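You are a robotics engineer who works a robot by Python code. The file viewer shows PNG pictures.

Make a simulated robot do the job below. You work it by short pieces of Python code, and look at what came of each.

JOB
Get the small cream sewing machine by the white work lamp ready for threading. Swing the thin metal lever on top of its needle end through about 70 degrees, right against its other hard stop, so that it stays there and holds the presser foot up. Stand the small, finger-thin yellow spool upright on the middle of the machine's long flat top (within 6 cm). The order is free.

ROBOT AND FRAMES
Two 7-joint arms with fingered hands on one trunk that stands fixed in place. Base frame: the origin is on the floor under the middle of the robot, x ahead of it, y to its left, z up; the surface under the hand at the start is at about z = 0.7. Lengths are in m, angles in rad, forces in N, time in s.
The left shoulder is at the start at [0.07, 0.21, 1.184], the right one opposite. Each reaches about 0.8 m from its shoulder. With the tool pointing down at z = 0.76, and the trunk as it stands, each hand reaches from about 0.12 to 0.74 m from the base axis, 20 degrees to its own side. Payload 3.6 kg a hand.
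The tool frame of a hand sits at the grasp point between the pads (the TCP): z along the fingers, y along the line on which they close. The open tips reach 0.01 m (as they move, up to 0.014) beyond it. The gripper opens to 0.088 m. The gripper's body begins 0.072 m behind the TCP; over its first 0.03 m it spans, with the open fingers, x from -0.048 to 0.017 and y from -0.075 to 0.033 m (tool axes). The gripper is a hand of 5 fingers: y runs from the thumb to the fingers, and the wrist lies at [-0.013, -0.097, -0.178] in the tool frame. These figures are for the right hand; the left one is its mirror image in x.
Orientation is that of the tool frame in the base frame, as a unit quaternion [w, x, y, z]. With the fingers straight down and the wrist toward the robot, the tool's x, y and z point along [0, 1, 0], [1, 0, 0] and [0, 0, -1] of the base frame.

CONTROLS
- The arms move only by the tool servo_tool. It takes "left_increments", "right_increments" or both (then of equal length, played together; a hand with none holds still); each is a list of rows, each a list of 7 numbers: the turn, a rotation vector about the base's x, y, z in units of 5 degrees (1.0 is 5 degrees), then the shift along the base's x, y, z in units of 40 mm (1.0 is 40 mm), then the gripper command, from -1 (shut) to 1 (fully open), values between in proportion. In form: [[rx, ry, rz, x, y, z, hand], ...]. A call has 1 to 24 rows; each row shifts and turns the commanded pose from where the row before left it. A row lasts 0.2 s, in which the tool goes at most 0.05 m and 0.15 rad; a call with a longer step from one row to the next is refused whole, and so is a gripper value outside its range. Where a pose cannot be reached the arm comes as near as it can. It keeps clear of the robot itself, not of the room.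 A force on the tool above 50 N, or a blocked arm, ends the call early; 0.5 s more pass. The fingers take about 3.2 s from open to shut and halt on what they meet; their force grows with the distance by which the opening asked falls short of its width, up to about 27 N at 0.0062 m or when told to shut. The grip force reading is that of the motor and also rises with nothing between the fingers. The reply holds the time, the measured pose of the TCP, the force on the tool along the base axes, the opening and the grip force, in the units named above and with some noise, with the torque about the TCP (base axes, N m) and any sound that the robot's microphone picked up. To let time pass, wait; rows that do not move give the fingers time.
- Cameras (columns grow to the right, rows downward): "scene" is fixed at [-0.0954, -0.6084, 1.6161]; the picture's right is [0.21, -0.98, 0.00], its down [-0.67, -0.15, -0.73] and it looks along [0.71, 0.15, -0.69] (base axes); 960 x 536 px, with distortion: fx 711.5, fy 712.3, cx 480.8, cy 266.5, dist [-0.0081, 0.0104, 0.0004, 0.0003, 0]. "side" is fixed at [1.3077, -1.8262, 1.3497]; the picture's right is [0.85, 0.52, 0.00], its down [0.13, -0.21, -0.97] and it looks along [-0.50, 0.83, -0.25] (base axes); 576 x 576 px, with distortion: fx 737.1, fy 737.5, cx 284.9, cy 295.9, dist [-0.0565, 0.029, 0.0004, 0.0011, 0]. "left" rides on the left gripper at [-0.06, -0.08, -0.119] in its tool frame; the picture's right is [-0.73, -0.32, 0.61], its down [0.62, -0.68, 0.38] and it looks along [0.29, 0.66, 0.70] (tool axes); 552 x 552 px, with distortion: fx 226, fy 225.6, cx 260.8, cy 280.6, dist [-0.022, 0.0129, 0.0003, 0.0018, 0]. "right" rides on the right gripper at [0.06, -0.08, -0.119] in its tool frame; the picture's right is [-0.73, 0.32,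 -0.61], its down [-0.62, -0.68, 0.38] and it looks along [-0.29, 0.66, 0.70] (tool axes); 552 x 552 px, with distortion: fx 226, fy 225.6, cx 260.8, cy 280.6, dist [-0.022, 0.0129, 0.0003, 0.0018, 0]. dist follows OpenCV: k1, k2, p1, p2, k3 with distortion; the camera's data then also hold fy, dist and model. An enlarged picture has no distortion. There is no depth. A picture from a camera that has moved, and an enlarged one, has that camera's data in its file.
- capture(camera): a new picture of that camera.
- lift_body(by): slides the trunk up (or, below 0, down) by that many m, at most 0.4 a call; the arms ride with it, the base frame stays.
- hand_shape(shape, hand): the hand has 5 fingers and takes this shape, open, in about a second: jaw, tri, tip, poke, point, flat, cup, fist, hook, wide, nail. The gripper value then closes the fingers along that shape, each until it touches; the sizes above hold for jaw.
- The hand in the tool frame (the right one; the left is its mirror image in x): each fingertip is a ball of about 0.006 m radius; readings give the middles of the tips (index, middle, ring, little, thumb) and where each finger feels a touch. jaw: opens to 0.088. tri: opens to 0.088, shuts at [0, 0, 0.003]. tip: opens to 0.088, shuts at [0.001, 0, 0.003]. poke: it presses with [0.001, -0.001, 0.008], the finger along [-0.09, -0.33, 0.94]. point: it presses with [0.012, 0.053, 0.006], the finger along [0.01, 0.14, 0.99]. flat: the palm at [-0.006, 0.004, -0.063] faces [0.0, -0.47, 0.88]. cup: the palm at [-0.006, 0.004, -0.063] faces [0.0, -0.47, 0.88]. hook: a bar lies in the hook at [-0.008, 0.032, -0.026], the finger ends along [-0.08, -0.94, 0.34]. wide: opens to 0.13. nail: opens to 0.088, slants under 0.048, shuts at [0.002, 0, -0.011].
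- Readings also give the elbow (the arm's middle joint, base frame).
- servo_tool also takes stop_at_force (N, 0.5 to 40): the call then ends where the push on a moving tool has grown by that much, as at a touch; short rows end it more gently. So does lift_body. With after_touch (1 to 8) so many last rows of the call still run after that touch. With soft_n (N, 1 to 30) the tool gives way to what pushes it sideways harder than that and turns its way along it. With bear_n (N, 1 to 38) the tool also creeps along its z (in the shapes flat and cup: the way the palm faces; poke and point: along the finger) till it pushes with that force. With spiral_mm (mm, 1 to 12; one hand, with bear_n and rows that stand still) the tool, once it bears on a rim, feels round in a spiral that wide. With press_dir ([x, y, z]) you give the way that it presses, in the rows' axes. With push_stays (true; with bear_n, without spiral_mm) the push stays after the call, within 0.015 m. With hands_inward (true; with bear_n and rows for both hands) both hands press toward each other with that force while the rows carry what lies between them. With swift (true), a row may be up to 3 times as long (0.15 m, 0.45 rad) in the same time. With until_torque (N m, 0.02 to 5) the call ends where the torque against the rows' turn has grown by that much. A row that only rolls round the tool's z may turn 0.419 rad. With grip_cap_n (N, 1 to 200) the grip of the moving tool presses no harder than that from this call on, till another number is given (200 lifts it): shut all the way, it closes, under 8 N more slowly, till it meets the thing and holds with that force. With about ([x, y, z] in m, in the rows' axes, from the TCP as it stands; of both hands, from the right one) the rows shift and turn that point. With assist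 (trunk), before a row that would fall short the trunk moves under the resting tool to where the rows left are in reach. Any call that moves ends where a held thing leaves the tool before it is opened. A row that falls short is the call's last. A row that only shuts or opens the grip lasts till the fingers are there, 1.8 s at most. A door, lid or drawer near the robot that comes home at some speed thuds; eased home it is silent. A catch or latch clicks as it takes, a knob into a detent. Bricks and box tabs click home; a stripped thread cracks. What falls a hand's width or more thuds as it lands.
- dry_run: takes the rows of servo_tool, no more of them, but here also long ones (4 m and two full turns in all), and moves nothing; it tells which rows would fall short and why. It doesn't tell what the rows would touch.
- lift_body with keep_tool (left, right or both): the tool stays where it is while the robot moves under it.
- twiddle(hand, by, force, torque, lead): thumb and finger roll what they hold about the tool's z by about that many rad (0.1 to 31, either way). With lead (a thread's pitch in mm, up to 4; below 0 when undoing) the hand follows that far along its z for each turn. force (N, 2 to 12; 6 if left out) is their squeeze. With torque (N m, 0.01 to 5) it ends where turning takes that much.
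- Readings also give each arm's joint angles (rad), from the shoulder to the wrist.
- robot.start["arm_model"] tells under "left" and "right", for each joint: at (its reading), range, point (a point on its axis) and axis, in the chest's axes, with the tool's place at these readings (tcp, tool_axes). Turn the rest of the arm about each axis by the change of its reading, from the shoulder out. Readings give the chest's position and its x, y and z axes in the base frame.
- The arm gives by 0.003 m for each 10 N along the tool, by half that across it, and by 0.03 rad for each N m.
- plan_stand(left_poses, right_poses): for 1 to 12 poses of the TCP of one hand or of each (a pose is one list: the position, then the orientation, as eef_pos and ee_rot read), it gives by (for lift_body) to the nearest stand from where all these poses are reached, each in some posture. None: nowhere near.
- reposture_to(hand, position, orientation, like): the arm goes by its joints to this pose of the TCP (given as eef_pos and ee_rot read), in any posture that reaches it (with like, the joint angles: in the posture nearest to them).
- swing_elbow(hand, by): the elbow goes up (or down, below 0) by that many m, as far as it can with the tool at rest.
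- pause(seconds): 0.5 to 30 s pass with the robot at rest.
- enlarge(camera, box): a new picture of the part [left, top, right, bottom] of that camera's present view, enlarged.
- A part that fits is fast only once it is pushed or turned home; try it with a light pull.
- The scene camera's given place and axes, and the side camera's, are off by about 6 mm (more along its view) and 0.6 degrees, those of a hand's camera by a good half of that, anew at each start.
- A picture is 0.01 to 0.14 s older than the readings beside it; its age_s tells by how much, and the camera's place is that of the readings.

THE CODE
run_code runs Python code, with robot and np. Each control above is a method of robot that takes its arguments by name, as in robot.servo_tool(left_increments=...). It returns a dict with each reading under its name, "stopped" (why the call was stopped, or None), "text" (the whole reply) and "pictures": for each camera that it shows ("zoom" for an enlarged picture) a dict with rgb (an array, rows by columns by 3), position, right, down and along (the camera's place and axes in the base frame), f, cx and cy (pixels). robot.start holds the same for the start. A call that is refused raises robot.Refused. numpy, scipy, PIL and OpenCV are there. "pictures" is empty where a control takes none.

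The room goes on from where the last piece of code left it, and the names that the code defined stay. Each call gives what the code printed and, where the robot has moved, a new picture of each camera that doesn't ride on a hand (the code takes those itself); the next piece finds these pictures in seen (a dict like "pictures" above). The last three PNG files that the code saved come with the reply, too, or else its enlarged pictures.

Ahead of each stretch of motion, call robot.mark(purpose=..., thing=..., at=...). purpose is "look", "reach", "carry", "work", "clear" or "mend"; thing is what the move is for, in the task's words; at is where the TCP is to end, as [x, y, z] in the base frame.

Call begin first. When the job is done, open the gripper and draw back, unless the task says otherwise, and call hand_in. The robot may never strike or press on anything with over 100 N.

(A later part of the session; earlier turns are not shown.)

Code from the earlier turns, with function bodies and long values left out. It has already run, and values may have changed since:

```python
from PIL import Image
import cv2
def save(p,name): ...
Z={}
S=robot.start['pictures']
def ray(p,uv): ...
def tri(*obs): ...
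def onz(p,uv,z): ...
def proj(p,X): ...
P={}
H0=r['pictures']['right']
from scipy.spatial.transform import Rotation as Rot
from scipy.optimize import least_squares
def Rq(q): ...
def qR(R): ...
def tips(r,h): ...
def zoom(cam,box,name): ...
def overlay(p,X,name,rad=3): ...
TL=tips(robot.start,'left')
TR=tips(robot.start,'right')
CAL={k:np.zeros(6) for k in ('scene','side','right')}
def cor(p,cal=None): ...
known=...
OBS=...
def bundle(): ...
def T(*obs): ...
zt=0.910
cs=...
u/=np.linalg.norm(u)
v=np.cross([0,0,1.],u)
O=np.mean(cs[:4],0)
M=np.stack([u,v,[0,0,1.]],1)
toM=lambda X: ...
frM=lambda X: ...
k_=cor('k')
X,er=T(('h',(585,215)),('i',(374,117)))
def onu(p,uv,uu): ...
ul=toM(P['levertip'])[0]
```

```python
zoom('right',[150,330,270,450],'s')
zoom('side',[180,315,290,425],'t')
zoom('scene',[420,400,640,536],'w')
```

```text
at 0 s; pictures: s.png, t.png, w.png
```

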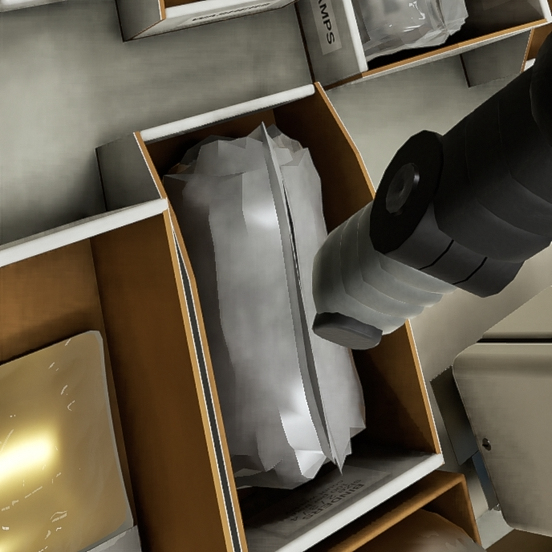

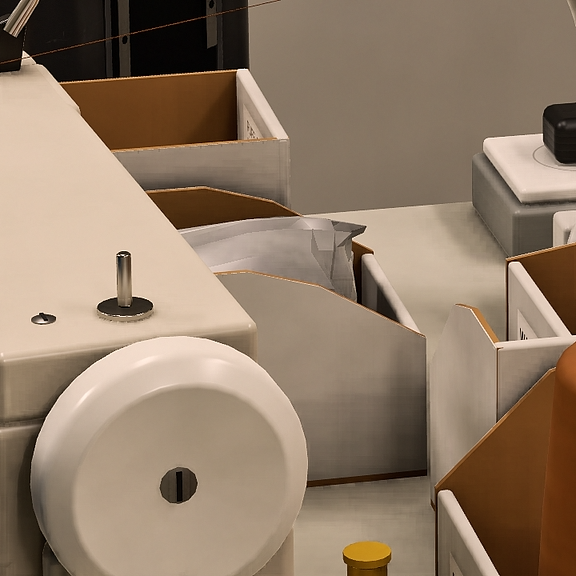

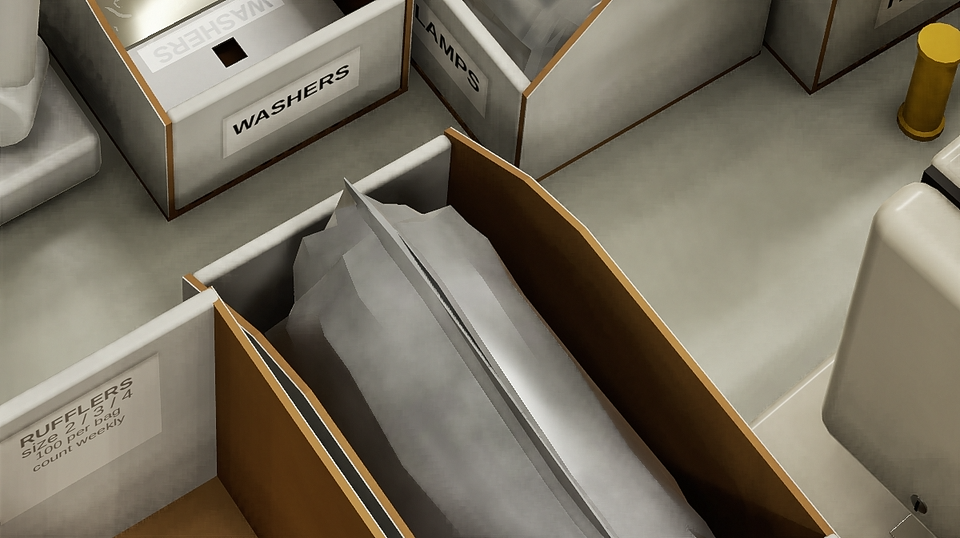

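```python
for k,o_ in {'bin3 front r':[('w',(449,129)),('t',(425,335)),('s',(318,83))],
'bin3 front l':[('w',(185,276)),('t',(368,252)),('s',(137,133))],
'bin3 knee':[('w',(583,227)),('t',(247,272))],
'bin3 back r':[('w',(833,535)),('s',(441,458))],
'bagtip':[('w',(345,178)),('t',(367,226)),('s',(263,122))],
'ruff back r':[('w',(212,291)),('t',(287,140)),('s',(166,201))],
'ruff back l':[('k',(184,500)),('t',(246,69))],
'clamps fr top':[('w',(527,93)),('s',(363,73))],
'clamps br top':[('k',(588,232)),('t',(498,343)),('s',(547,21))],
'hinges fl top':[('a',(206,220)),('t',(441,491))],
'spooltop':[('w',(939,41)),('t',(366,551))],
}.items():
    X,er=T(*o_);print(k,X,toM(X),er)
print(toM(onz(cor('a'),(332,151),0.762)))
r=robot.dry_run(right_increments=[[0,0,-2,0,-2,-2,1]]);print(r)
```

```text
bin3 front r [ 0.4832 -0.5481  0.7638] [-0.1826  0.2082  0.7638] [0.0006 0.0003 0.0005]
bin3 front l [ 0.4057 -0.4713  0.763 ] [-0.2911  0.2194  0.763 ] [0.0012 0.0015 0.0012]
bin3 knee [ 0.4308 -0.6003  0.7986] [-0.1906  0.1347  0.7986] [0.0005 0.0005]
bin3 back r [ 0.3409 -0.6885  0.8009] [-0.2053  0.0096  0.8009] [0.0002 0.0002]
bagtip [ 0.4356 -0.5192  0.7946] [-0.2378  0.2009  0.7946] [0.0005 0.0001 0.0004]
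ruff back r [ 0.3732 -0.4883  0.8141] [-0.3057  0.1857  0.8141] [0.0007 0.0001 0.0007]
ruff back l [ 0.298  -0.4132  0.8151] [-0.4115  0.197   0.8151] [0. 0.]
clamps fr top [ 0.5052 -0.5726  0.7619] [-0.1501  0.203   0.7619] [0.0002 0.0002]
clamps br top [ 0.5835 -0.6536  0.8145] [-0.0383  0.189   0.8145] [0.0015 0.0012 0.0012]
hinges fl top [ 0.5751 -0.6784  0.7627] [-0.0293  0.1645  0.7627] [0.0009 0.0009]
spooltop [ 0.5674 -0.7184  0.7518] [-0.0102  0.1285  0.7518] [0.0007 0.0007]
[0.0802 0.1522 0.762 ]
{'stopped': None, 'text': 'every row is in reach\nright fingertips at the last pose, as now bent (base frame): [[0.378, -0.486, 1.124], [0.376, -0.5, 1.123], [0.374, -0.514, 1.126], [0.369, -0.526, 1.142], [0.279, -0.474, 1.125]]', 'every row is in reach': '', 'right fingertips at the last pose, as now bent (base frame)': [[0.378, -0.486, 1.124], [0.376, -0.5, 1.123], [0.374, -0.514, 1.126], [0.369, -0.526, 1.142], [0.279, -0.474, 1.125]], 'pictures': {}}
at 0 s; pictures: scene, side
```

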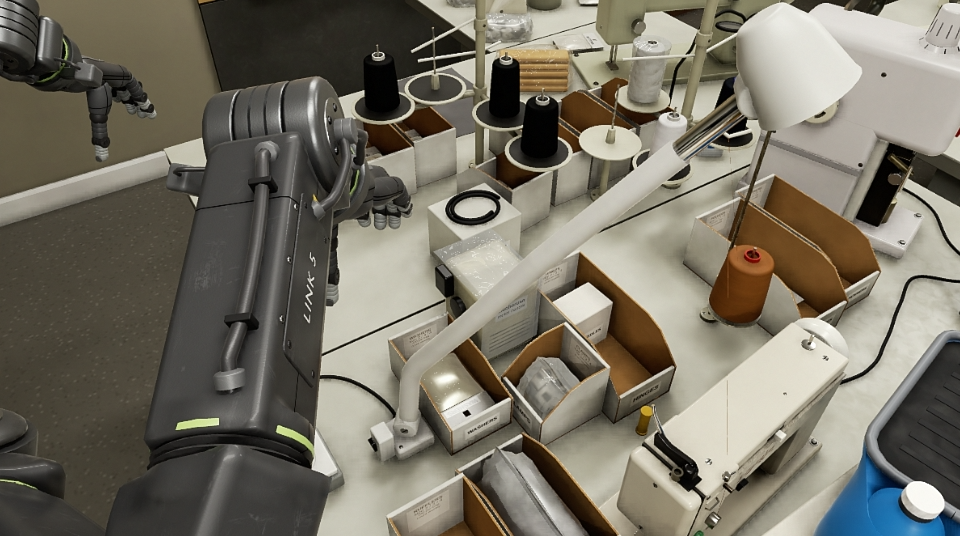

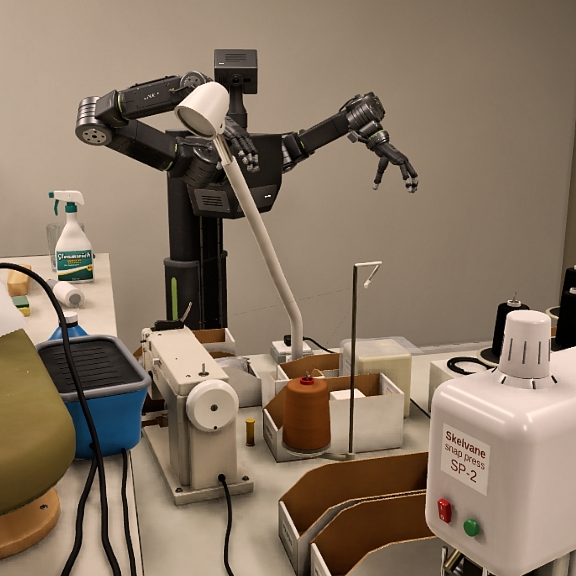

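```python
from scipy.spatial import cKDTree
AM=robot.start['arm_model']['right'];AT=np.array(AM['at']);AP=np.array(AM['point']);AA=np.array(AM['axis']);RG=np.array(AM['range'])
TA=np.array(AM['tool_axes']).T
def fk(q,chest):
    R=np.eye(3);t=np.zeros(3);ps=[];ax=[]
    for i in range(7):
        ps.append(R@AP[i]+t);ax.append(R@AA[i])
        Ri=cv2.Rodrigues(AA[i]/np.linalg.norm(AA[i])*(q[i]-AT[i]))[0]
        t=R@(AP[i]-Ri@AP[i])+t;R=R@Ri
    return R@np.array(AM['tcp'])+t+chest,R@TA,np.array(ps)+chest,np.array(ax)
def ik(p,R,q0,chest,n=60):
    q=np.array(q0,float)
    for _ in range(n):
        t,Rt,ps,ax=fk(q,chest)
        e=np.r_[p-t,0.3*Rot.from_matrix(R@Rt.T).as_rotvec()]
        if np.linalg.norm(e)<1e-4:break
        J=np.r_[np.cross(ax,t-ps).T,0.3*ax.T]
        dq=J.T@np.linalg.solve(J@J.T+1e-4*np.eye(6),e);dq*=min(1,0.2/abs(dq).max())
        q=np.clip(q+dq,RG[:,0],RG[:,1])
    return q,np.linalg.norm(e)
def ori(yaw,th,roll=0):
    # yaw: heading of the fingers; th: slant from straight down; y stays level
    ya,t=np.radians(yaw),np.radians(th);f_=np.array([np.cos(ya),np.sin(ya),0]);z=f_*np.sin(t)-np.array([0,0,np.cos(t)]);y=np.array([np.sin(ya),-np.cos(ya),0])
    return np.stack([np.cross(y,z),y,z],1)@Rot.from_rotvec([np.radians(roll),0,0]).as_matrix()
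def seg(a,b,st=.004):
    a,b=np.array(a,float),np.array(b,float);return np.linspace(a,b,max(2,int(np.linalg.norm(b-a)/st)))
def wall(pl):
    top=np.concatenate([seg(pl[i],pl[i+1]) for i in range(len(pl)-1)])
    return frM(np.concatenate([seg(x,[x[0],x[1],.7],.005) for x in top]))
def box(lo,hi):
    g=np.stack(np.meshgrid(*[np.linspace(lo[i],hi[i],max(2,int((hi[i]-lo[i])/.005))) for i in range(3)]),-1).reshape(-1,3);return frM(g)
OB={'pole':(np.r_[seg(P['lamp_bend']*[1,1,0]+[0,0,.7],P['lamp_bend']),seg(P['lamp_bend'],P['lamp_joint']),seg(P['lamp_joint'],P['lamp_top'])],.015),
'lamphead':(P['lamp_head'][None],.07),'thread':(seg(P['guide'],P['eye']),0),
'machine':(np.r_[box([-.18,-.047,.78],[.17,.045,.91]),box([-.2,-.07,.7],[.175,.085,.722]),box([-.17,-.03,.91],[-.14,.035,.932])],0),
'hinges':(wall([[-.02,.24,.815],[-.029,.164,.763],[.08,.152,.763],[.088,.23,.815],[.10,.38,.815]]),0),
'clamps':(wall([[-.14,.3,.762],[-.15,.203,.762],[-.09,.195,.815],[-.038,.189,.815],[-.027,.29,.815]]),0),
'bin3':(np.r_[wall([[-.29,.219,.763],[-.183,.208,.764],[-.19,.135,.8],[-.205,.01,.8]]),box([-.3,.02,.79],[-.22,.2,.8]),box([-.42,-.05,.81],[-.305,.19,.815])],0),
'lever':(frM(seg([-.141,.029,.926],[-.141,.049,.9635])),.003)}
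KD={k:(cKDTree(x),r_) for k,(x,r_) in OB.items()}
def handsph(w):
    h=w/2+.006;L=[]
    def cap(n,a,b,r0,r1):
        s=seg(a,b,.006)
        for x,r_ in zip(s,np.linspace(r0,r1,len(s))):L.append((n,x,r_))
    for x0,x1,z in((.005,.011,.003),(-.009,-.006,.003),(-.023,-.023,0),(-.036,-.04,-.012)):
        m=[(x0+x1)/2,.03+.45*h,-.035]
        cap('finger',[x0,h,z],m,.0065,.009);cap('finger',m,[x1,.022,-.07],.009,.01)
        cap('palm',[x1*.85-.002,.015,-.072],[x1*.6-.005,-.035,-.1],.013,.02)
    cap('thumb',[0,-h,.003],[0,-.03,-.075],.0065,.015)
    axs=np.array([0,.604,.797]);W=np.array([-.013,-.097,-.178])
    cap('flange',W+.04*axs,W+.08*axs,.038,.038)
    cap('camera',[.02,-.06,-.12],[.064,-.088,-.128],.01,.02)
    return L
def clear(p,R,w,q,chest,skip=()):
    L=[(n,p+R@x,r_) for n,x,r_ in handsph(w)]
    t,Rt,ps,ax=fk(q,chest)
    for s in(-.015,0,.015):L.append(('wrist',ps[5]+s*ax[5],.046))
    for x in seg(ps[4],ps[5],.02):L.append(('fore',x,.045))
    for x in seg(ps[1],ps[3],.02):L.append(('upper',x,.06))
    X=np.array([l[1] for l in L]);rr=np.array([l[2] for l in L]);out={}
    for k,(kd,r_) in KD.items():
        if k in skip:continue
        dd=kd.query(X)[0]-rr-r_;i=dd.argmin();out[k]=(round(dd[i]*1000),L[i][0])
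    return dict(sorted(out.items(),key=lambda kv:kv[1][0])[:4])
ch=np.array([.0012,-.0023,1.03]);q0=np.array(robot.start['right_joint angles'])
def interp(p0,R0,p1,R1,n):
    rv=Rot.from_matrix(R1@R0.T).as_rotvec()
    return [(p0+(p1-p0)*s,Rot.from_rotvec(rv*s).as_matrix()@R0) for s in np.linspace(0,1,n+1)[1:]]
p0,R0,_,_=fk(q0,ch)
for th in (30,40,50):
  for name,p_,yaws in(('pick',np.array([.5675,-.719,.738]),(5,-5,-15,-25)),('place',frM([-.012,-.008,.948]),(-10,-20,-30)),('lever',frM([-.141,.045,.955]),(-39,))):
    for yaw in yaws:
        R=ori(yaw,th);q=q0
        for pp,RR in interp(p0,R0,p_,R,12):q,er=ik(pp,RR,q,ch)
        W=p_+R@[-.013,-.097,-.178]
        print(th,name,yaw,'d=%.3f'%np.linalg.norm(W-ch-AP[1]),q.round(2),clear(p_,R,.04,q,ch))
```

```text
30 pick 5 d=0.591 [ 0.93  0.98 -0.71  0.54  0.76 -0.69  1.3 ] {'machine': (2, 'finger'), 'hinges': (9, 'thumb'), 'clamps': (36, 'thumb'), 'bin3': (43, 'wrist')}
30 pick -5 d=0.591 [ 0.94  0.94 -0.68  0.56  0.54 -0.8   1.57] {'machine': (2, 'finger'), 'hinges': (6, 'thumb'), 'clamps': (28, 'flange'), 'bin3': (45, 'fore')}
30 pick -15 d=0.595 [ 1.01  0.87 -0.67  0.46  0.36 -0.89  1.75] {'machine': (3, 'finger'), 'hinges': (4, 'thumb'), 'clamps': (14, 'flange'), 'bin3': (46, 'fore')}
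30 pick -25 d=0.604 [ 1.19  0.71 -0.64  0.13  0.15 -0.87  1.87] {'clamps': (0, 'flange'), 'hinges': (2, 'thumb'), 'machine': (6, 'finger'), 'pole': (35, 'fore')}
30 place -10 d=0.602 [-1.15  2.11  0.43  0.22  2.16 -0.82  1.11] {'thread': (6, 'thumb'), 'machine': (20, 'finger'), 'lever': (60, 'flange'), 'pole': (72, 'wrist')}
30 place -20 d=0.604 [-1.15  2.16  0.38  0.22  2.06 -0.88  1.37] {'thread': (6, 'thumb'), 'machine': (20, 'finger'), 'pole': (50, 'wrist'), 'lever': (56, 'flange')}
30 place -30 d=0.610 [-1.15  2.22  0.37  0.08  2.09 -0.99  1.52] {'thread': (7, 'thumb'), 'machine': (20, 'finger'), 'pole': (23, 'wrist'), 'lever': (55, 'flange')}
30 lever -39 d=0.486 [-0.15  1.97 -0.08  1.45  1.18 -1.41  2.43] {'machine': (5, 'finger'), 'lever': (11, 'finger'), 'pole': (22, 'camera'), 'thread': (62, 'finger')}
40 pick 5 d=0.583 [ 0.86  1.1  -0.93  0.68  0.9  -0.49  1.56] {'machine': (-4, 'finger'), 'hinges': (9, 'thumb'), 'bin3': (17, 'wrist'), 'clamps': (36, 'thumb')}
40 pick -5 d=0.578 [ 0.87  1.08 -0.93  0.74  0.63 -0.64  1.93] {'machine': (-3, 'finger'), 'hinges': (6, 'thumb'), 'bin3': (15, 'wrist'), 'clamps': (35, 'thumb')}
40 pick -15 d=0.580 [ 0.9   1.02 -0.91  0.72  0.47 -0.8   2.12] {'machine': (-1, 'finger'), 'hinges': (4, 'thumb'), 'clamps': (20, 'flange'), 'bin3': (25, 'wrist')}
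40 pick -25 d=0.587 [ 0.95  0.93 -0.87  0.62  0.34 -0.93  2.23] {'machine': (1, 'finger'), 'hinges': (2, 'thumb'), 'clamps': (2, 'flange'), 'bin3': (33, 'fore')}
40 place -10 d=0.584 [ 1.1   1.19 -0.28  0.67  0.53 -1.02  1.23] {'thread': (6, 'thumb'), 'machine': (17, 'finger'), 'lever': (49, 'flange'), 'pole': (98, 'wrist')}
40 place -20 d=0.582 [ 1.11  1.15 -0.29  0.69  0.33 -1.1   1.46] {'thread': (5, 'thumb'), 'machine': (17, 'finger'), 'lever': (41, 'flange'), 'pole': (76, 'wrist')}
40 place -30 d=0.586 [ 1.2   1.08 -0.32  0.63  0.12 -1.17  1.63] {'thread': (6, 'thumb'), 'machine': (17, 'finger'), 'lever': (37, 'flange'), 'pole': (55, 'wrist')}
40 lever -39 d=0.460 [ 0.08  1.88 -0.24  1.59  0.96 -1.41  2.6 ] {'machine': (2, 'finger'), 'lever': (10, 'finger'), 'pole': (26, 'camera'), 'thread': (62, 'finger')}
50 pick 5 d=0.579 [ 0.92  1.17 -1.28  0.74  0.81 -0.24  2.03] {'bin3': (-13, 'wrist'), 'machine': (-5, 'finger'), 'hinges': (9, 'thumb'), 'clamps': (36, 'thumb')}
50 pick -5 d=0.571 [ 0.93  1.16 -1.28  0.82  0.48 -0.46  2.44] {'bin3': (-16, 'wrist'), 'machine': (-5, 'finger'), 'hinges': (6, 'thumb'), 'clamps': (35, 'thumb')}
50 pick -15 d=0.570 [ 0.94  1.12 -1.24  0.84  0.39 -0.67  2.57] {'bin3': (-7, 'wrist'), 'machine': (-6, 'finger'), 'hinges': (4, 'thumb'), 'clamps': (25, 'flange')}
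50 pick -25 d=0.575 [ 0.96  1.03 -1.18  0.78  0.34 -0.85  2.63] {'machine': (-3, 'finger'), 'hinges': (2, 'thumb'), 'bin3': (4, 'wrist'), 'clamps': (5, 'flange')}
50 place -10 d=0.569 [ 0.88  1.38 -0.51  0.84  0.84 -0.8   1.54] {'thread': (5, 'thumb'), 'machine': (12, 'finger'), 'lever': (39, 'flange'), 'pole': (114, 'camera')}
50 place -20 d=0.564 [ 0.93  1.35 -0.56  0.89  0.61 -0.92  1.82] {'thread': (5, 'thumb'), 'machine': (12, 'finger'), 'lever': (26, 'flange'), 'pole': (97, 'wrist')}
50 place -30 d=0.566 [ 1.01  1.28 -0.58  0.87  0.41 -1.07  1.99] {'thread': (4, 'thumb'), 'machine': (12, 'finger'), 'lever': (19, 'flange'), 'pole': (72, 'wrist')}
50 lever -39 d=0.438 [ 0.48  1.76 -0.56  1.7   0.7  -1.41  2.71] {'machine': (-2, 'finger'), 'lever': (9, 'finger'), 'pole': (38, 'camera'), 'thread': (63, 'finger')}
at 0 s; pictures: none, as the robot has not moved
```

```python
print('plate corner',toM(onz(cor('e'),(445,363),0.70)),toM(onz(cor('e'),(445,326),0.72)),toM(onz(cor('w'),(800,385),0.72)))
ch=np.array(robot.start['chest position'])
p0=np.array(robot.start['right_eef_pos']);R0=Rq(robot.start['right_ee_rot'])
def rows_from(p,R,poses,g):
    out=[];g=np.broadcast_to(g,len(poses))
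    for (pp,RR),gg in zip(poses,g):
        out.append([float(x) for x in np.r_[np.degrees(Rot.from_matrix(RR@R.T).as_rotvec())/5,(pp-p)/.04,gg]]);p,R=pp,RR
    return out
G=lambda w:float(np.clip(2*w/.088-1,-1,1))
for th in (20,30,40):
  for yaw in (-10,-20,-30):
    R=ori(yaw,th);q=q0
    for vv in (.045,.0):
        p_=frM([-.138,vv,.953])
        for pp,RR in interp(p0,R0,p_,R,12):q,er=ik(pp,RR,q,ch)
        dr=robot.dry_run(right_increments=rows_from(p0,R0,interp(p0,R0,p_,R,16),0))['text'].split('\n')[0]
        print(th,yaw,vv,q.round(2),clear(p_,R,.026,q,ch),dr[:100]);q=q0
```

```text
plate corner [0.1645 0.0782 0.7   ] [0.1649 0.0783 0.72  ] [-0.1357  0.0746  0.72  ]
20 -10 0.045 [ 0.58  1.62 -0.86  1.45  0.91 -1.09  1.97] {'lever': (5, 'thumb'), 'machine': (7, 'finger'), 'pole': (27, 'camera'), 'thread': (60, 'finger')} every row is in reach
20 -10 0.0 [ 0.66  1.68 -1.    1.37  0.99 -0.97  1.9 ] {'machine': (7, 'finger'), 'lever': (13, 'thumb'), 'thread': (36, 'finger'), 'pole': (67, 'camera')} every row is in reach
20 -20 0.045 [ 0.54  1.55 -0.73  1.41  0.84 -1.28  2.08] {'lever': (5, 'finger'), 'machine': (7, 'finger'), 'pole': (22, 'camera'), 'thread': (61, 'finger')} every row is in reach
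20 -20 0.0 [ 0.61  1.62 -0.89  1.35  0.93 -1.14  2.03] {'machine': (7, 'finger'), 'lever': (12, 'thumb'), 'thread': (37, 'finger'), 'pole': (62, 'camera')} every row is in reach
20 -30 0.045 [ 0.65  1.46 -0.76  1.35  0.78 -1.41  2.16] {'lever': (4, 'finger'), 'machine': (7, 'finger'), 'pole': (24, 'camera'), 'thread': (62, 'finger')} every row is in reach
20 -30 0.0 [ 0.57  1.54 -0.76  1.29  0.86 -1.32  2.12] {'machine': (7, 'finger'), 'lever': (11, 'thumb'), 'thread': (38, 'finger'), 'pole': (59, 'wrist')} every row is in reach
30 -10 0.045 [ 0.81  1.7  -1.18  1.54  0.8  -0.92  2.21] {'machine': (3, 'finger'), 'lever': (5, 'finger'), 'pole': (44, 'camera'), 'thread': (60, 'finger')} every row is in reach
30 -10 0.0 [ 0.88  1.74 -1.29  1.46  0.87 -0.8   2.13] {'machine': (3, 'finger'), 'lever': (13, 'thumb'), 'thread': (36, 'finger'), 'pole': (84, 'camera')} every row is in reach
30 -20 0.045 [ 0.77  1.64 -1.09  1.53  0.77 -1.11  2.34] {'machine': (3, 'finger'), 'lever': (4, 'finger'), 'pole': (33, 'camera'), 'thread': (61, 'finger')} every row is in reach
30 -20 0.0 [ 0.85  1.7  -1.22  1.46  0.82 -0.98  2.28] {'machine': (3, 'finger'), 'lever': (11, 'thumb'), 'thread': (37, 'finger'), 'pole': (73, 'camera')} every row is in reach
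30 -30 0.045 [ 0.72  1.56 -0.98  1.49  0.75 -1.29  2.43] {'machine': (3, 'finger'), 'lever': (3, 'finger'), 'pole': (25, 'camera'), 'thread': (62, 'finger')} every row is in reach
30 -30 0.0 [ 0.8   1.63 -1.13  1.43  0.8  -1.16  2.39] {'machine': (4, 'finger'), 'lever': (11, 'thumb'), 'thread': (39, 'finger'), 'pole': (65, 'camera')} every row is in reach
40 -10 0.045 [ 1.09  1.74 -1.51  1.6   0.6  -0.79  2.47] {'machine': (0, 'finger'), 'lever': (5, 'finger'), 'thread': (61, 'finger'), 'pole': (65, 'camera')} every row is in reach
40 -10 0.0 [ 1.19  1.79 -1.62  1.52  0.65 -0.68  2.38] {'machine': (0, 'finger'), 'lever': (13, 'thumb'), 'thread': (35, 'finger'), 'pole': (104, 'camera')} every row is in reach
40 -20 0.045 [ 1.03  1.69 -1.42  1.61  0.6  -1.    2.59] {'machine': (1, 'finger'), 'lever': (3, 'finger'), 'pole': (50, 'camera'), 'thread': (61, 'finger')} every row is in reach
40 -20 0.0 [ 1.14  1.74 -1.55  1.54  0.62 -0.88  2.53] {'machine': (0, 'finger'), 'lever': (11, 'thumb'), 'thread': (37, 'finger'), 'pole': (89, 'camera')} every row is in reach
40 -30 0.045 [ 0.96  1.62 -1.32  1.58  0.61 -1.19  2.68] {'machine': (0, 'finger'), 'lever': (3, 'finger'), 'pole': (36, 'camera'), 'thread': (62, 'finger')} every row is in reach
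40 -30 0.0 [ 1.07  1.68 -1.47  1.53  0.63 -1.07  2.64] {'machine': (0, 'finger'), 'lever': (11, 'thumb'), 'thread': (39, 'finger'), 'pole': (76, 'camera')} every row is in reach
at 0 s; pictures: scene, side
```

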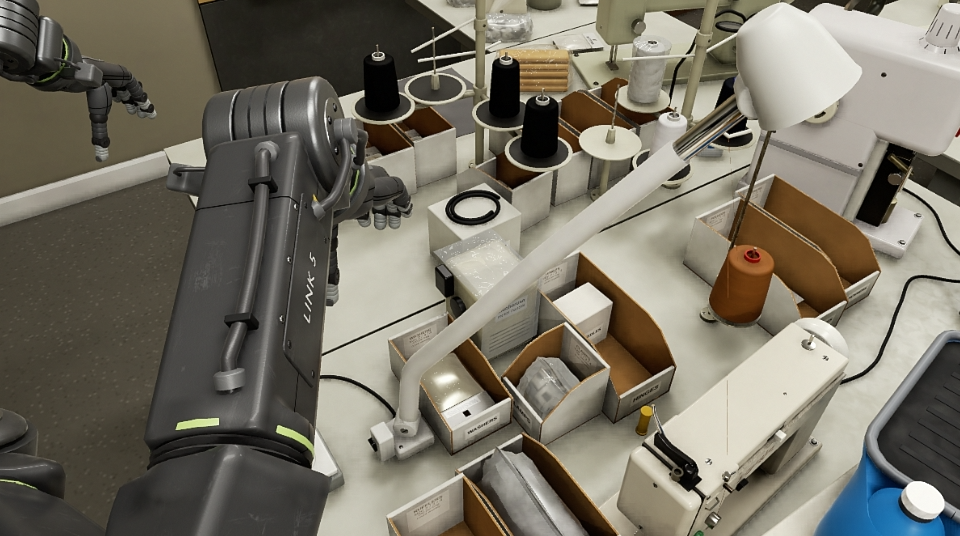

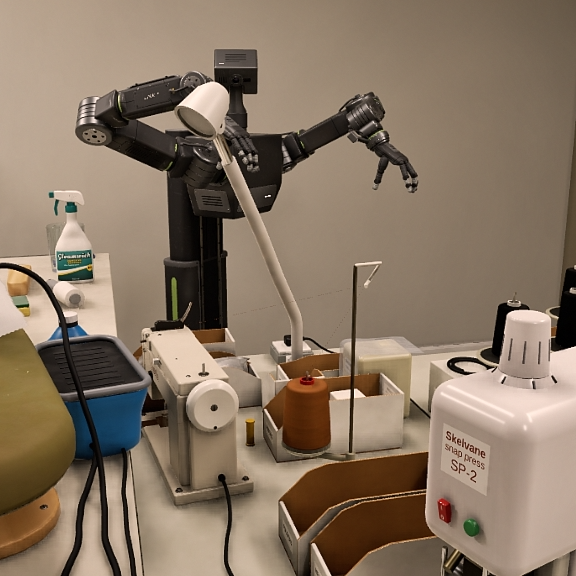

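```python
OB['machine']=(np.r_[box([-.18,-.047,.78],[.17,.045,.91]),box([-.2,-.07,.7],[.165,.077,.72]),box([-.165,-.03,.91],[-.14,.0,.93]),box([-.15,0,.91],[-.14,.035,.932])],0)
KD={k:(cKDTree(x),r_) for k,(x,r_) in OB.items()}
def ease(n):
    s=np.linspace(0,1,n+1)[1:];return .5*s+.5*(3*s**2-2*s**3)
def path(p0,R0,p1,R1,n):
    rv=Rot.from_matrix(R1@R0.T).as_rotvec()
    return [(p0+(p1-p0)*s,Rot.from_rotvec(rv*s).as_matrix()@R0) for s in ease(n)]
ST=robot.start
CMD=[p0.copy(),R0.copy()]
def check(poses,w,chest=None,skip=()):
    q=np.array(ST['right_joint angles']);chest=np.array(ST['chest position']) if chest is None else chest;w=np.broadcast_to(w,len(poses));mn=1e9
    for (pp,RR),ww in zip(poses,w):
        q,er=ik(pp,RR,q,chest);c_=clear(pp,RR,ww,q,chest,skip);mn=min(mn,list(c_.values())[0][0]);print(toM(pp).round(3),'%.4f'%er,c_)
    return mn
def show(r):
    global ST
    ST=dict(ST,**r)
    print('\n'.join(l for l in r['text'].split('\n') if not l.startswith('left') and not l.startswith('chest axes')))
    print('TCP M',toM(ST['right_eef_pos']),'tips M\n',toM(tips(ST,'right')))
def cur(): return np.array(ST['right_eef_pos']),Rq(ST['right_ee_rot'])
def go(poses,g,**kw):
    r=robot.servo_tool(right_increments=rows_from(CMD[0],CMD[1],poses,g),**kw);show(r)
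    if r['stopped']: CMD[0],CMD[1]=cur()
    else: CMD[0],CMD[1]=poses[-1][0].copy(),poses[-1][1].copy()
    print('stopped',r['stopped'],'err',cur()[0]-poses[-1][0],Rot.from_matrix(cur()[1]@poses[-1][1].T).as_rotvec())
    return r
RL=ori(-22,35)
pL=frM([-.138,.045,.955]);pre=pL-.045*RL[:,2]
poses=path(p0,R0,pre,RL,19);ws=np.linspace(.088,.034,17).tolist()+[.034]*2
mn=check(poses,ws)
print(onz(cor('D'),(75,278),.7),onz(cor('D'),(75,278),.9))
if mn>5:
    robot.mark(purpose='reach',thing='thin metal lever',at=pL.tolist())
    r=go(poses,[G(w) for w in ws])
    H=robot.capture(camera='right')['pictures']['right'];Z['H1']=dict(H,cam='right');save(H,'h1.png')
    uv=proj(cor('H1'),P['leverbend'])[0];print(uv)
    zoom('right',[uv[0]-60,uv[1]-60,uv[0]+60,uv[1]+60],'x1')
    zoom('side',[120,250,240,370],'x2')
```

```text
[-0.386  0.218  1.198] 0.0000 {'pole': (174, 'finger'), 'lamphead': (252, 'finger'), 'lever': (341, 'finger'), 'machine': (368, 'finger')}
[-0.377  0.211  1.19 ] 0.0000 {'pole': (162, 'finger'), 'lamphead': (243, 'finger'), 'lever': (326, 'finger'), 'machine': (353, 'finger')}
[-0.367  0.203  1.18 ] 0.0000 {'pole': (150, 'finger'), 'lamphead': (233, 'finger'), 'lever': (309, 'finger'), 'machine': (336, 'finger')}
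[-0.356  0.194  1.17 ] 0.0000 {'pole': (137, 'finger'), 'lamphead': (224, 'finger'), 'lever': (290, 'finger'), 'machine': (317, 'finger')}
[-0.343  0.183  1.158] 0.0000 {'pole': (125, 'finger'), 'lamphead': (216, 'finger'), 'lever': (269, 'finger'), 'machine': (297, 'finger')}
[-0.329  0.172  1.146] 0.0000 {'pole': (112, 'finger'), 'lamphead': (211, 'finger'), 'lever': (247, 'finger'), 'machine': (275, 'finger')}
[-0.315  0.161  1.132] 0.0000 {'pole': (99, 'finger'), 'lamphead': (208, 'finger'), 'lever': (225, 'finger'), 'machine': (253, 'finger')}
[-0.3    0.149  1.119] 0.0000 {'pole': (89, 'finger'), 'lever': (203, 'finger'), 'lamphead': (208, 'finger'), 'machine': (230, 'finger')}
[-0.285  0.137  1.105] 0.0000 {'pole': (84, 'finger'), 'lever': (181, 'finger'), 'lamphead': (204, 'finger'), 'machine': (208, 'finger')}
[-0.27   0.125  1.091] 0.0000 {'pole': (85, 'finger'), 'lever': (159, 'finger'), 'machine': (186, 'finger'), 'lamphead': (202, 'finger')}
[-0.255  0.112  1.077] 0.0000 {'pole': (92, 'finger'), 'lever': (139, 'finger'), 'machine': (165, 'finger'), 'lamphead': (201, 'finger')}
[-0.24   0.1    1.064] 0.0000 {'pole': (102, 'finger'), 'lever': (119, 'finger'), 'machine': (144, 'finger'), 'lamphead': (202, 'finger')}
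[-0.226  0.089  1.05 ] 0.0000 {'lever': (99, 'finger'), 'pole': (105, 'thumb'), 'machine': (126, 'finger'), 'thread': (183, 'finger')}
[-0.213  0.078  1.038] 0.0000 {'lever': (82, 'finger'), 'pole': (108, 'camera'), 'machine': (108, 'finger'), 'thread': (164, 'finger')}
[-0.2    0.068  1.026] 0.0000 {'lever': (67, 'finger'), 'pole': (90, 'camera'), 'machine': (92, 'finger'), 'thread': (146, 'finger')}
[-0.189  0.058  1.016] 0.0000 {'lever': (53, 'finger'), 'pole': (75, 'camera'), 'machine': (78, 'finger'), 'thread': (130, 'finger')}
[-0.178  0.05   1.006] 0.0000 {'lever': (43, 'finger'), 'pole': (64, 'camera'), 'machine': (65, 'finger'), 'thread': (116, 'finger')}
[-0.17   0.043  0.998] 0.0000 {'lever': (37, 'finger'), 'machine': (53, 'finger'), 'pole': (56, 'camera'), 'thread': (103, 'finger')}
[-0.163  0.038  0.992] 0.0000 {'lever': (29, 'thumb'), 'machine': (44, 'finger'), 'pole': (52, 'camera'), 'thread': (92, 'finger')}
[-0.8007  0.1256  0.7   ] [-0.1499 -0.4753  0.9   ]
clock: 5.0
right_eef_pos: [0.3919, -0.6938, 0.9933]
right_ee_rot: [0.056, 0.936, -0.184, 0.294]
right_force: [0.1, 0.3, 0.6]
right_torque: [-0.03, 0.04, 0.01]
right_gripper_width: 0.0344
right_gripper_force: 0.0
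right_shape: jaw
right_fingertips: [[0.0044, 0.0224, 0.0034], [-0.009, 0.0223, 0.0024], [-0.0227, 0.0241, 0.0002], [-0.036, 0.0251, -0.0103], [0.0, -0.0239, 0.0021]]
right_joint angles: [0.894, 1.791, -1.19, 1.723, 0.756, -1.138, 2.464]
right_elbow: [0.0445, -0.5138, 1.2169]
right joints allow a turn about the tool's z of: [0.524, -1.396]
trunk travel left (down, up): [-0.72, 0.22]
chest position: [0.0023, -0.0029, 1.1838]
TCP M [-0.1622  0.0375  0.9933] tips M
 [[-0.1505  0.0176  0.9929]
 [-0.1616  0.0144  0.9861]
 [-0.173   0.0091  0.9801]
 [-0.189   0.0033  0.9811]
 [-0.1679  0.0607  0.9917]]
stopped None err [ 0.0004 -0.0003  0.0014] [ 0.0042  0.0014 -0.0032]
[229.0982 339.0187]
at 5 s; pictures: scene, side, h1.png, x1.png, x2.png
```

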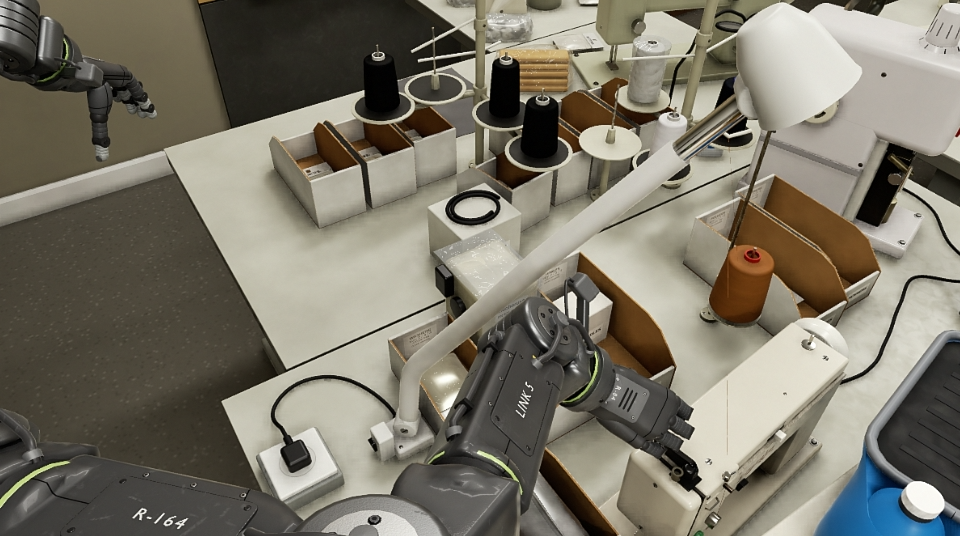

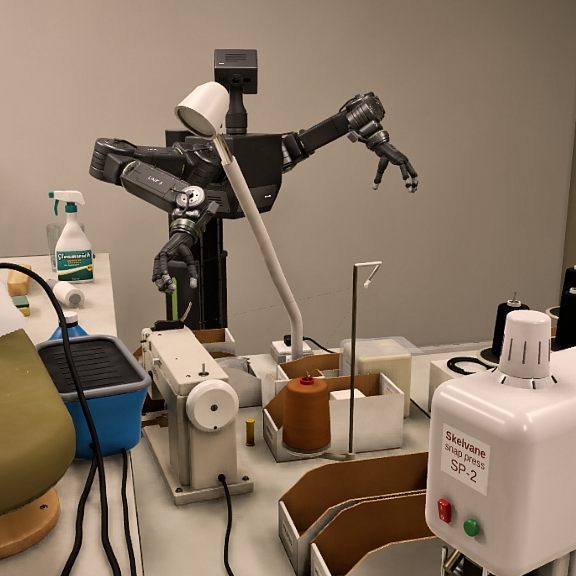

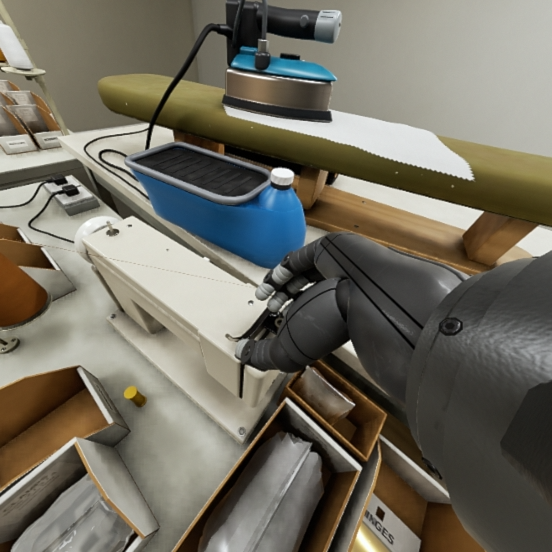

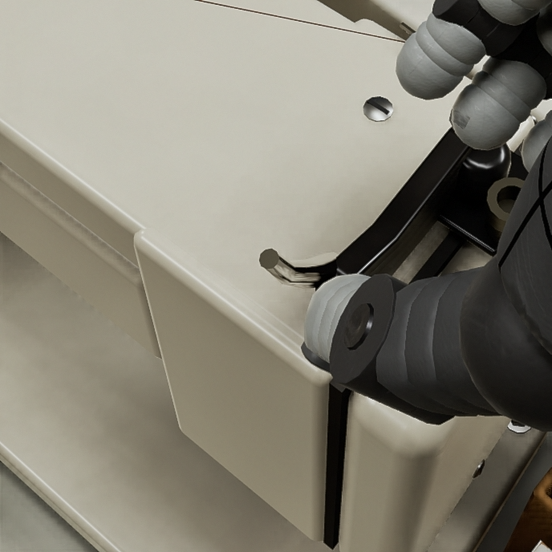

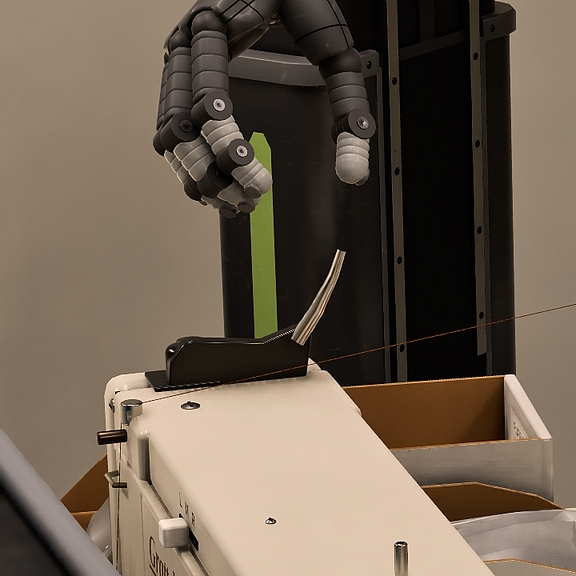

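```python
T1=tips(ST,'right')
zoom('right',[90,350,182,442],'x3')
zoom('right',[70,195,210,335],'x4')
uv=proj(cor('H1'),P['leverbase'])[0]
zoom('right',[uv[0]-25,uv[1]-25,uv[0]+25,uv[1]+25],'x5')
for k in ['levertip','screw1','tube']: print(k,proj(cor('x1'),P[k]))
print(proj(cor('x1'),T1),proj(cor('x2'),T1))
for k in ['spooltop','spoolbot']: print(k,proj(cor('x3'),P[k]))
for k in ['pin_top','pin_base','screw3','screwmid','bolt']: print(k,proj(cor('x4'),P[k]))
```

```text
levertip [[259.5388 262.1609]]
screw1 [[373.1905 107.6101]]
tube [[509.4925 201.8654]]
[[419.0079  71.7833]
 [479.7054 117.4687]
 [546.902  152.0938]
 [644.3571 175.0225]
 [339.3799 330.1725]] [[259.2499 182.9824]
 [246.7312 193.449 ]
 [229.2234 202.1422]
 [207.961  192.2761]
 [351.4328 167.9457]]
spooltop [[236.1282 256.8572]]
spoolbot [[301.2655 308.2655]]
pin_top [[139.956 104.654]]
pin_base [[159.3831 143.6853]]
screw3 [[227.1086 119.6296]]
screwmid [[378.4121 215.3993]]
bolt [[355.25   342.1326]]
at 5 s; pictures: x3.png, x4.png, x5.png
```

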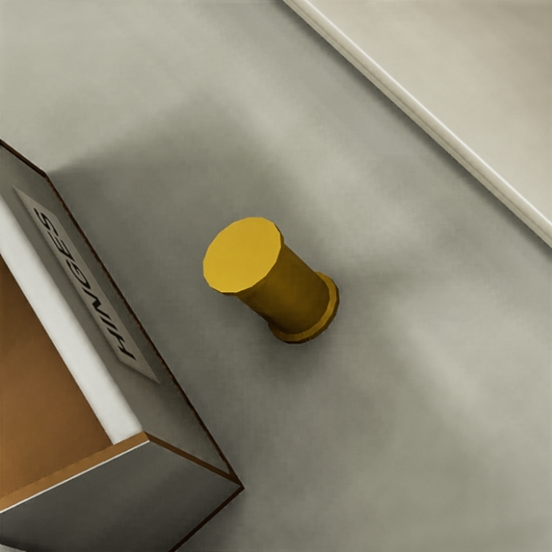

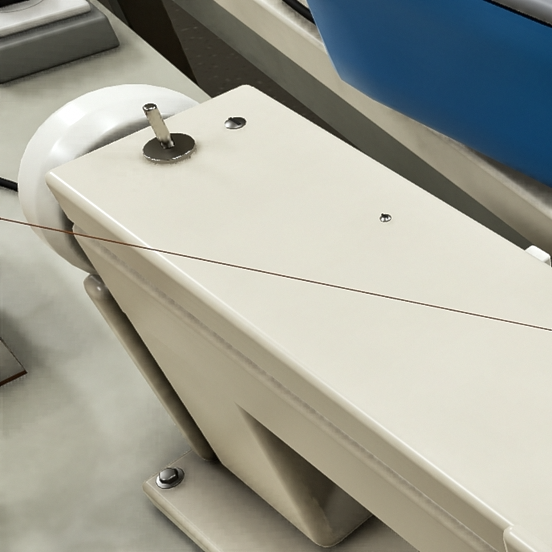

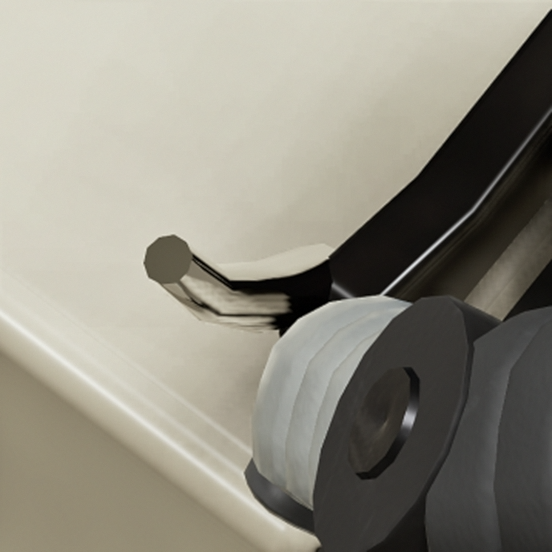

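```python
known+=[('x2',T1[4],(351,168)),('x2',T1[0],(257,182)),('x1',T1[0],(427,69)),('x1',T1[1],(482,118)),('x1',T1[4],(340,327))]
for k,o_ in {'levertip':('x1',(269,258.5)),'screw1':('x1',(377.5,109)),'tube':('x1',(510,199)),'spooltop':('x3',(242,255)),'pin_top':('x4',(149,107)),'pin_base':('x4',(168,146)),'screw3':('x4',(235,122)),'screwmid':('x4',(385,217))}.items(): OBS[k].append(o_)
OBS['spoolbot']=[('f',(294,193)),('e',(434,195)),('x3',(304,309))]
OBS['hinges_fl_top']=[('a',(206,220)),('t',(441,491)),('x3',(146,436))]
bundle()
for k in OBS: print(k,toM(P[k]))
ul=toM(P['levertip'])[0]
for uv in [(460,100),(444,152),(418,202),(386,257)]: print('lever',toM(onu(cor('d'),uv,ul)))
for o_ in ([('d',(444,152)),('x5',(212,303))],[('d',(418,202)),('x5',(265,300))],[('d',(386,257)),('x5',(325,290))]): X,er=T(*o_);print(toM(X),er)
```

```text
scene [ 0.0063  0.0049 -0.0058 -0.0016 -0.0027  0.0044]
side [-0.0019  0.0071  0.0021 -0.      0.0002  0.0095]
right [-0.0026 -0.0028  0.0014 -0.002   0.0002 -0.0054]
levertip [ 0.4149 -0.6975  0.9635] [0.0006 0.0006 0.0007]
screw1 [ 0.3911 -0.769   0.9111] [0.0006 0.0007 0.0008]
screwmid [ 0.5082 -0.8622  0.9111] [0.0008 0.0009 0.0009]
screw3 [ 0.5785 -0.9183  0.9111] [0.001  0.0011 0.0011]
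pin_top [ 0.5959 -0.8987  0.9302] [0.001  0.0011 0.001 ]
pin_base [ 0.5965 -0.8995  0.9124] [0.001  0.0011 0.0011]
guide [ 0.3762 -0.7877  0.9151] [0.0006 0.0007 0.0008]
spooltop [ 0.567  -0.7185  0.752 ] [0.0009 0.0007 0.0012]
bolt [ 0.5856 -0.9636  0.7255] [0.0011 0.0012 0.0014]
facescrew [ 0.3566 -0.7133  0.8979] [0.001  0.0008 0.0017]
tube [ 0.3617 -0.7325  0.9245] [0.0006 0.0007 0.0012]
conepin [ 0.7586 -0.838   0.9271] [0.0013 0.0013 0.0012]
hinges_fr_bot [ 0.6517 -0.7587  0.7013] [0.0012 0.0011 0.0014]
spoolbot [ 0.5675 -0.7191  0.7001] [0.0009 0.0008 0.0013]
hinges_fl_top [ 0.5737 -0.6778  0.7617] [0.001  0.0007 0.0011]
rms 0.5622975402266088 max 2.9477721589382595
levertip [-0.142   0.049   0.9635]
screw1 [-0.1156 -0.0215  0.9111]
screwmid [ 0.034  -0.0206  0.9111]
screw3 [ 0.1239 -0.0201  0.9111]
pin_top [0.1252 0.006  0.9302]
pin_base [0.1262 0.0059 0.9124]
guide [-0.1155 -0.0455  0.9151]
spooltop [-0.0105  0.1282  0.752 ]
bolt [ 0.1579 -0.0509  0.7255]
facescrew [-0.1775  0.0001  0.8979]
tube [-0.1614 -0.0116  0.9245]
conepin [0.2138 0.1555 0.9271]
hinges_fr_bot [0.0808 0.1501 0.7013]
spoolbot [-0.0096  0.1281  0.7001]
hinges_fl_top [-0.0308  0.164   0.7617]
lever [-0.142   0.0489  0.9634]
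lever [-0.142   0.0445  0.9507]
lever [-0.142   0.0376  0.9387]
lever [-0.142   0.0292  0.9256]
[-0.1423  0.0445  0.9506] [0. 0.]
[-0.1415  0.0373  0.9389] [0.0001 0.0001]
[-0.1407  0.0285  0.9261] [0.0004 0.0004]
at 5 s; pictures: none, as the robot has not moved
```

```python
th_now=toM(tips(ST,'right')[4]); off=CMD[0]-frM(th_now)
def thumb_at(uu,vv,zz): return frM([uu,vv,zz])+off
r=go(path(CMD[0],CMD[1],thumb_at(-.139,.0615,.953),RL,6),G(.034))
zoom('side',[135,280,215,360],'y1')
vs=np.r_[.0615-np.cumsum([.003]+[.0015]*5+[.003]+[.004]*5+[.003]+[.0015]*10)]
zs=np.interp(-vs,[-.0615,-.035,-.015],[.953,.956,.954])
poses=[(thumb_at(-.139,a_,b_),RL) for a_,b_ in zip(vs,zs)];print(vs)
if not r['stopped'] and np.linalg.norm(r['right_force'])<2.5:
    robot.mark(purpose='work',thing='thin metal lever',at=thumb_at(-.139,.017,.954).tolist())
    r=go(poses,G(.034),stop_at_force=5)
    zoom('side',[135,280,215,360],'y2')
    zoom('right',[190,270,310,390],'y3')
```

```text
clock: 6.7
right_eef_pos: [0.4145, -0.7082, 0.9543]
right_ee_rot: [0.056, 0.936, -0.185, 0.293]
right_force: [0.6, 0.8, 0.1]
right_torque: [-0.04, 0.03, 0.01]
right_gripper_width: 0.0344
right_gripper_force: 0.1
right_shape: jaw
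right_fingertips: [[0.0044, 0.0224, 0.0034], [-0.009, 0.0223, 0.0024], [-0.0227, 0.0241, 0.0002], [-0.036, 0.0251, -0.0103], [0.0, -0.0239, 0.0021]]
right_joint angles: [0.86, 1.672, -1.216, 1.569, 0.707, -1.068, 2.48]
right_elbow: [0.0751, -0.5179, 1.1929]
right joints allow a turn about the tool's z of: [0.698, -1.222]
trunk travel left (down, up): [-0.72, 0.22]
chest position: [0.0025, -0.003, 1.1838]
TCP M [-0.1356  0.0405  0.9543] tips M
 [[-0.1239  0.0206  0.9539]
 [-0.135   0.0174  0.9471]
 [-0.1465  0.0121  0.9411]
 [-0.1624  0.0063  0.9422]
 [-0.1413  0.0637  0.9527]]
stopped None err [-0.      0.0029  0.0011] [ 0.0051  0.0031 -0.0052]
[0.0585 0.057  0.0555 0.054  0.0525 0.051  0.048  0.044  0.04   0.036
 0.032  0.028  0.025  0.0235 0.022  0.0205 0.019  0.0175 0.016  0.0145
 0.013  0.0115 0.01  ]
clock: 11.9
right_eef_pos: [0.383, -0.7497, 0.9567]
right_ee_rot: [0.056, 0.936, -0.184, 0.295]
right_force: [2.4, 2.6, 1.2]
right_torque: [0.1, -0.02, -0.01]
right_gripper_width: 0.0355
right_gripper_force: 0.0
right_shape: jaw
right_fingertips: [[0.0044, 0.0224, 0.0034], [-0.009, 0.0223, 0.0024], [-0.0227, 0.0241, 0.0002], [-0.036, 0.0251, -0.0103], [0.0011, -0.0258, 0.0025]]
right_touch: [-, -, -, -, [-0.0016, -0.0233, 0.0035]]
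right_joint angles: [0.833, 1.731, -1.25, 1.48, 0.77, -0.92, 2.417]
right_elbow: [0.0611, -0.5188, 1.2048]
right joints allow a turn about the tool's z of: [1.047, -1.047]
trunk travel left (down, up): [-0.72, 0.22]
chest position: [0.0038, -0.0014, 1.1839]
heard: click
TCP M [-0.1341 -0.0116  0.9567] tips M
 [[-0.1223 -0.0315  0.9563]
 [-0.1334 -0.0347  0.9495]
 [-0.1449 -0.04    0.9434]
 [-0.1608 -0.0458  0.9444]
 [-0.1392  0.0138  0.9554]]
stopped None err [0.0008 0.0015 0.0025] [ 0.0038 -0.0005 -0.0031]
at 12 s; pictures: scene, side, y1.png, y2.png, y3.png
```

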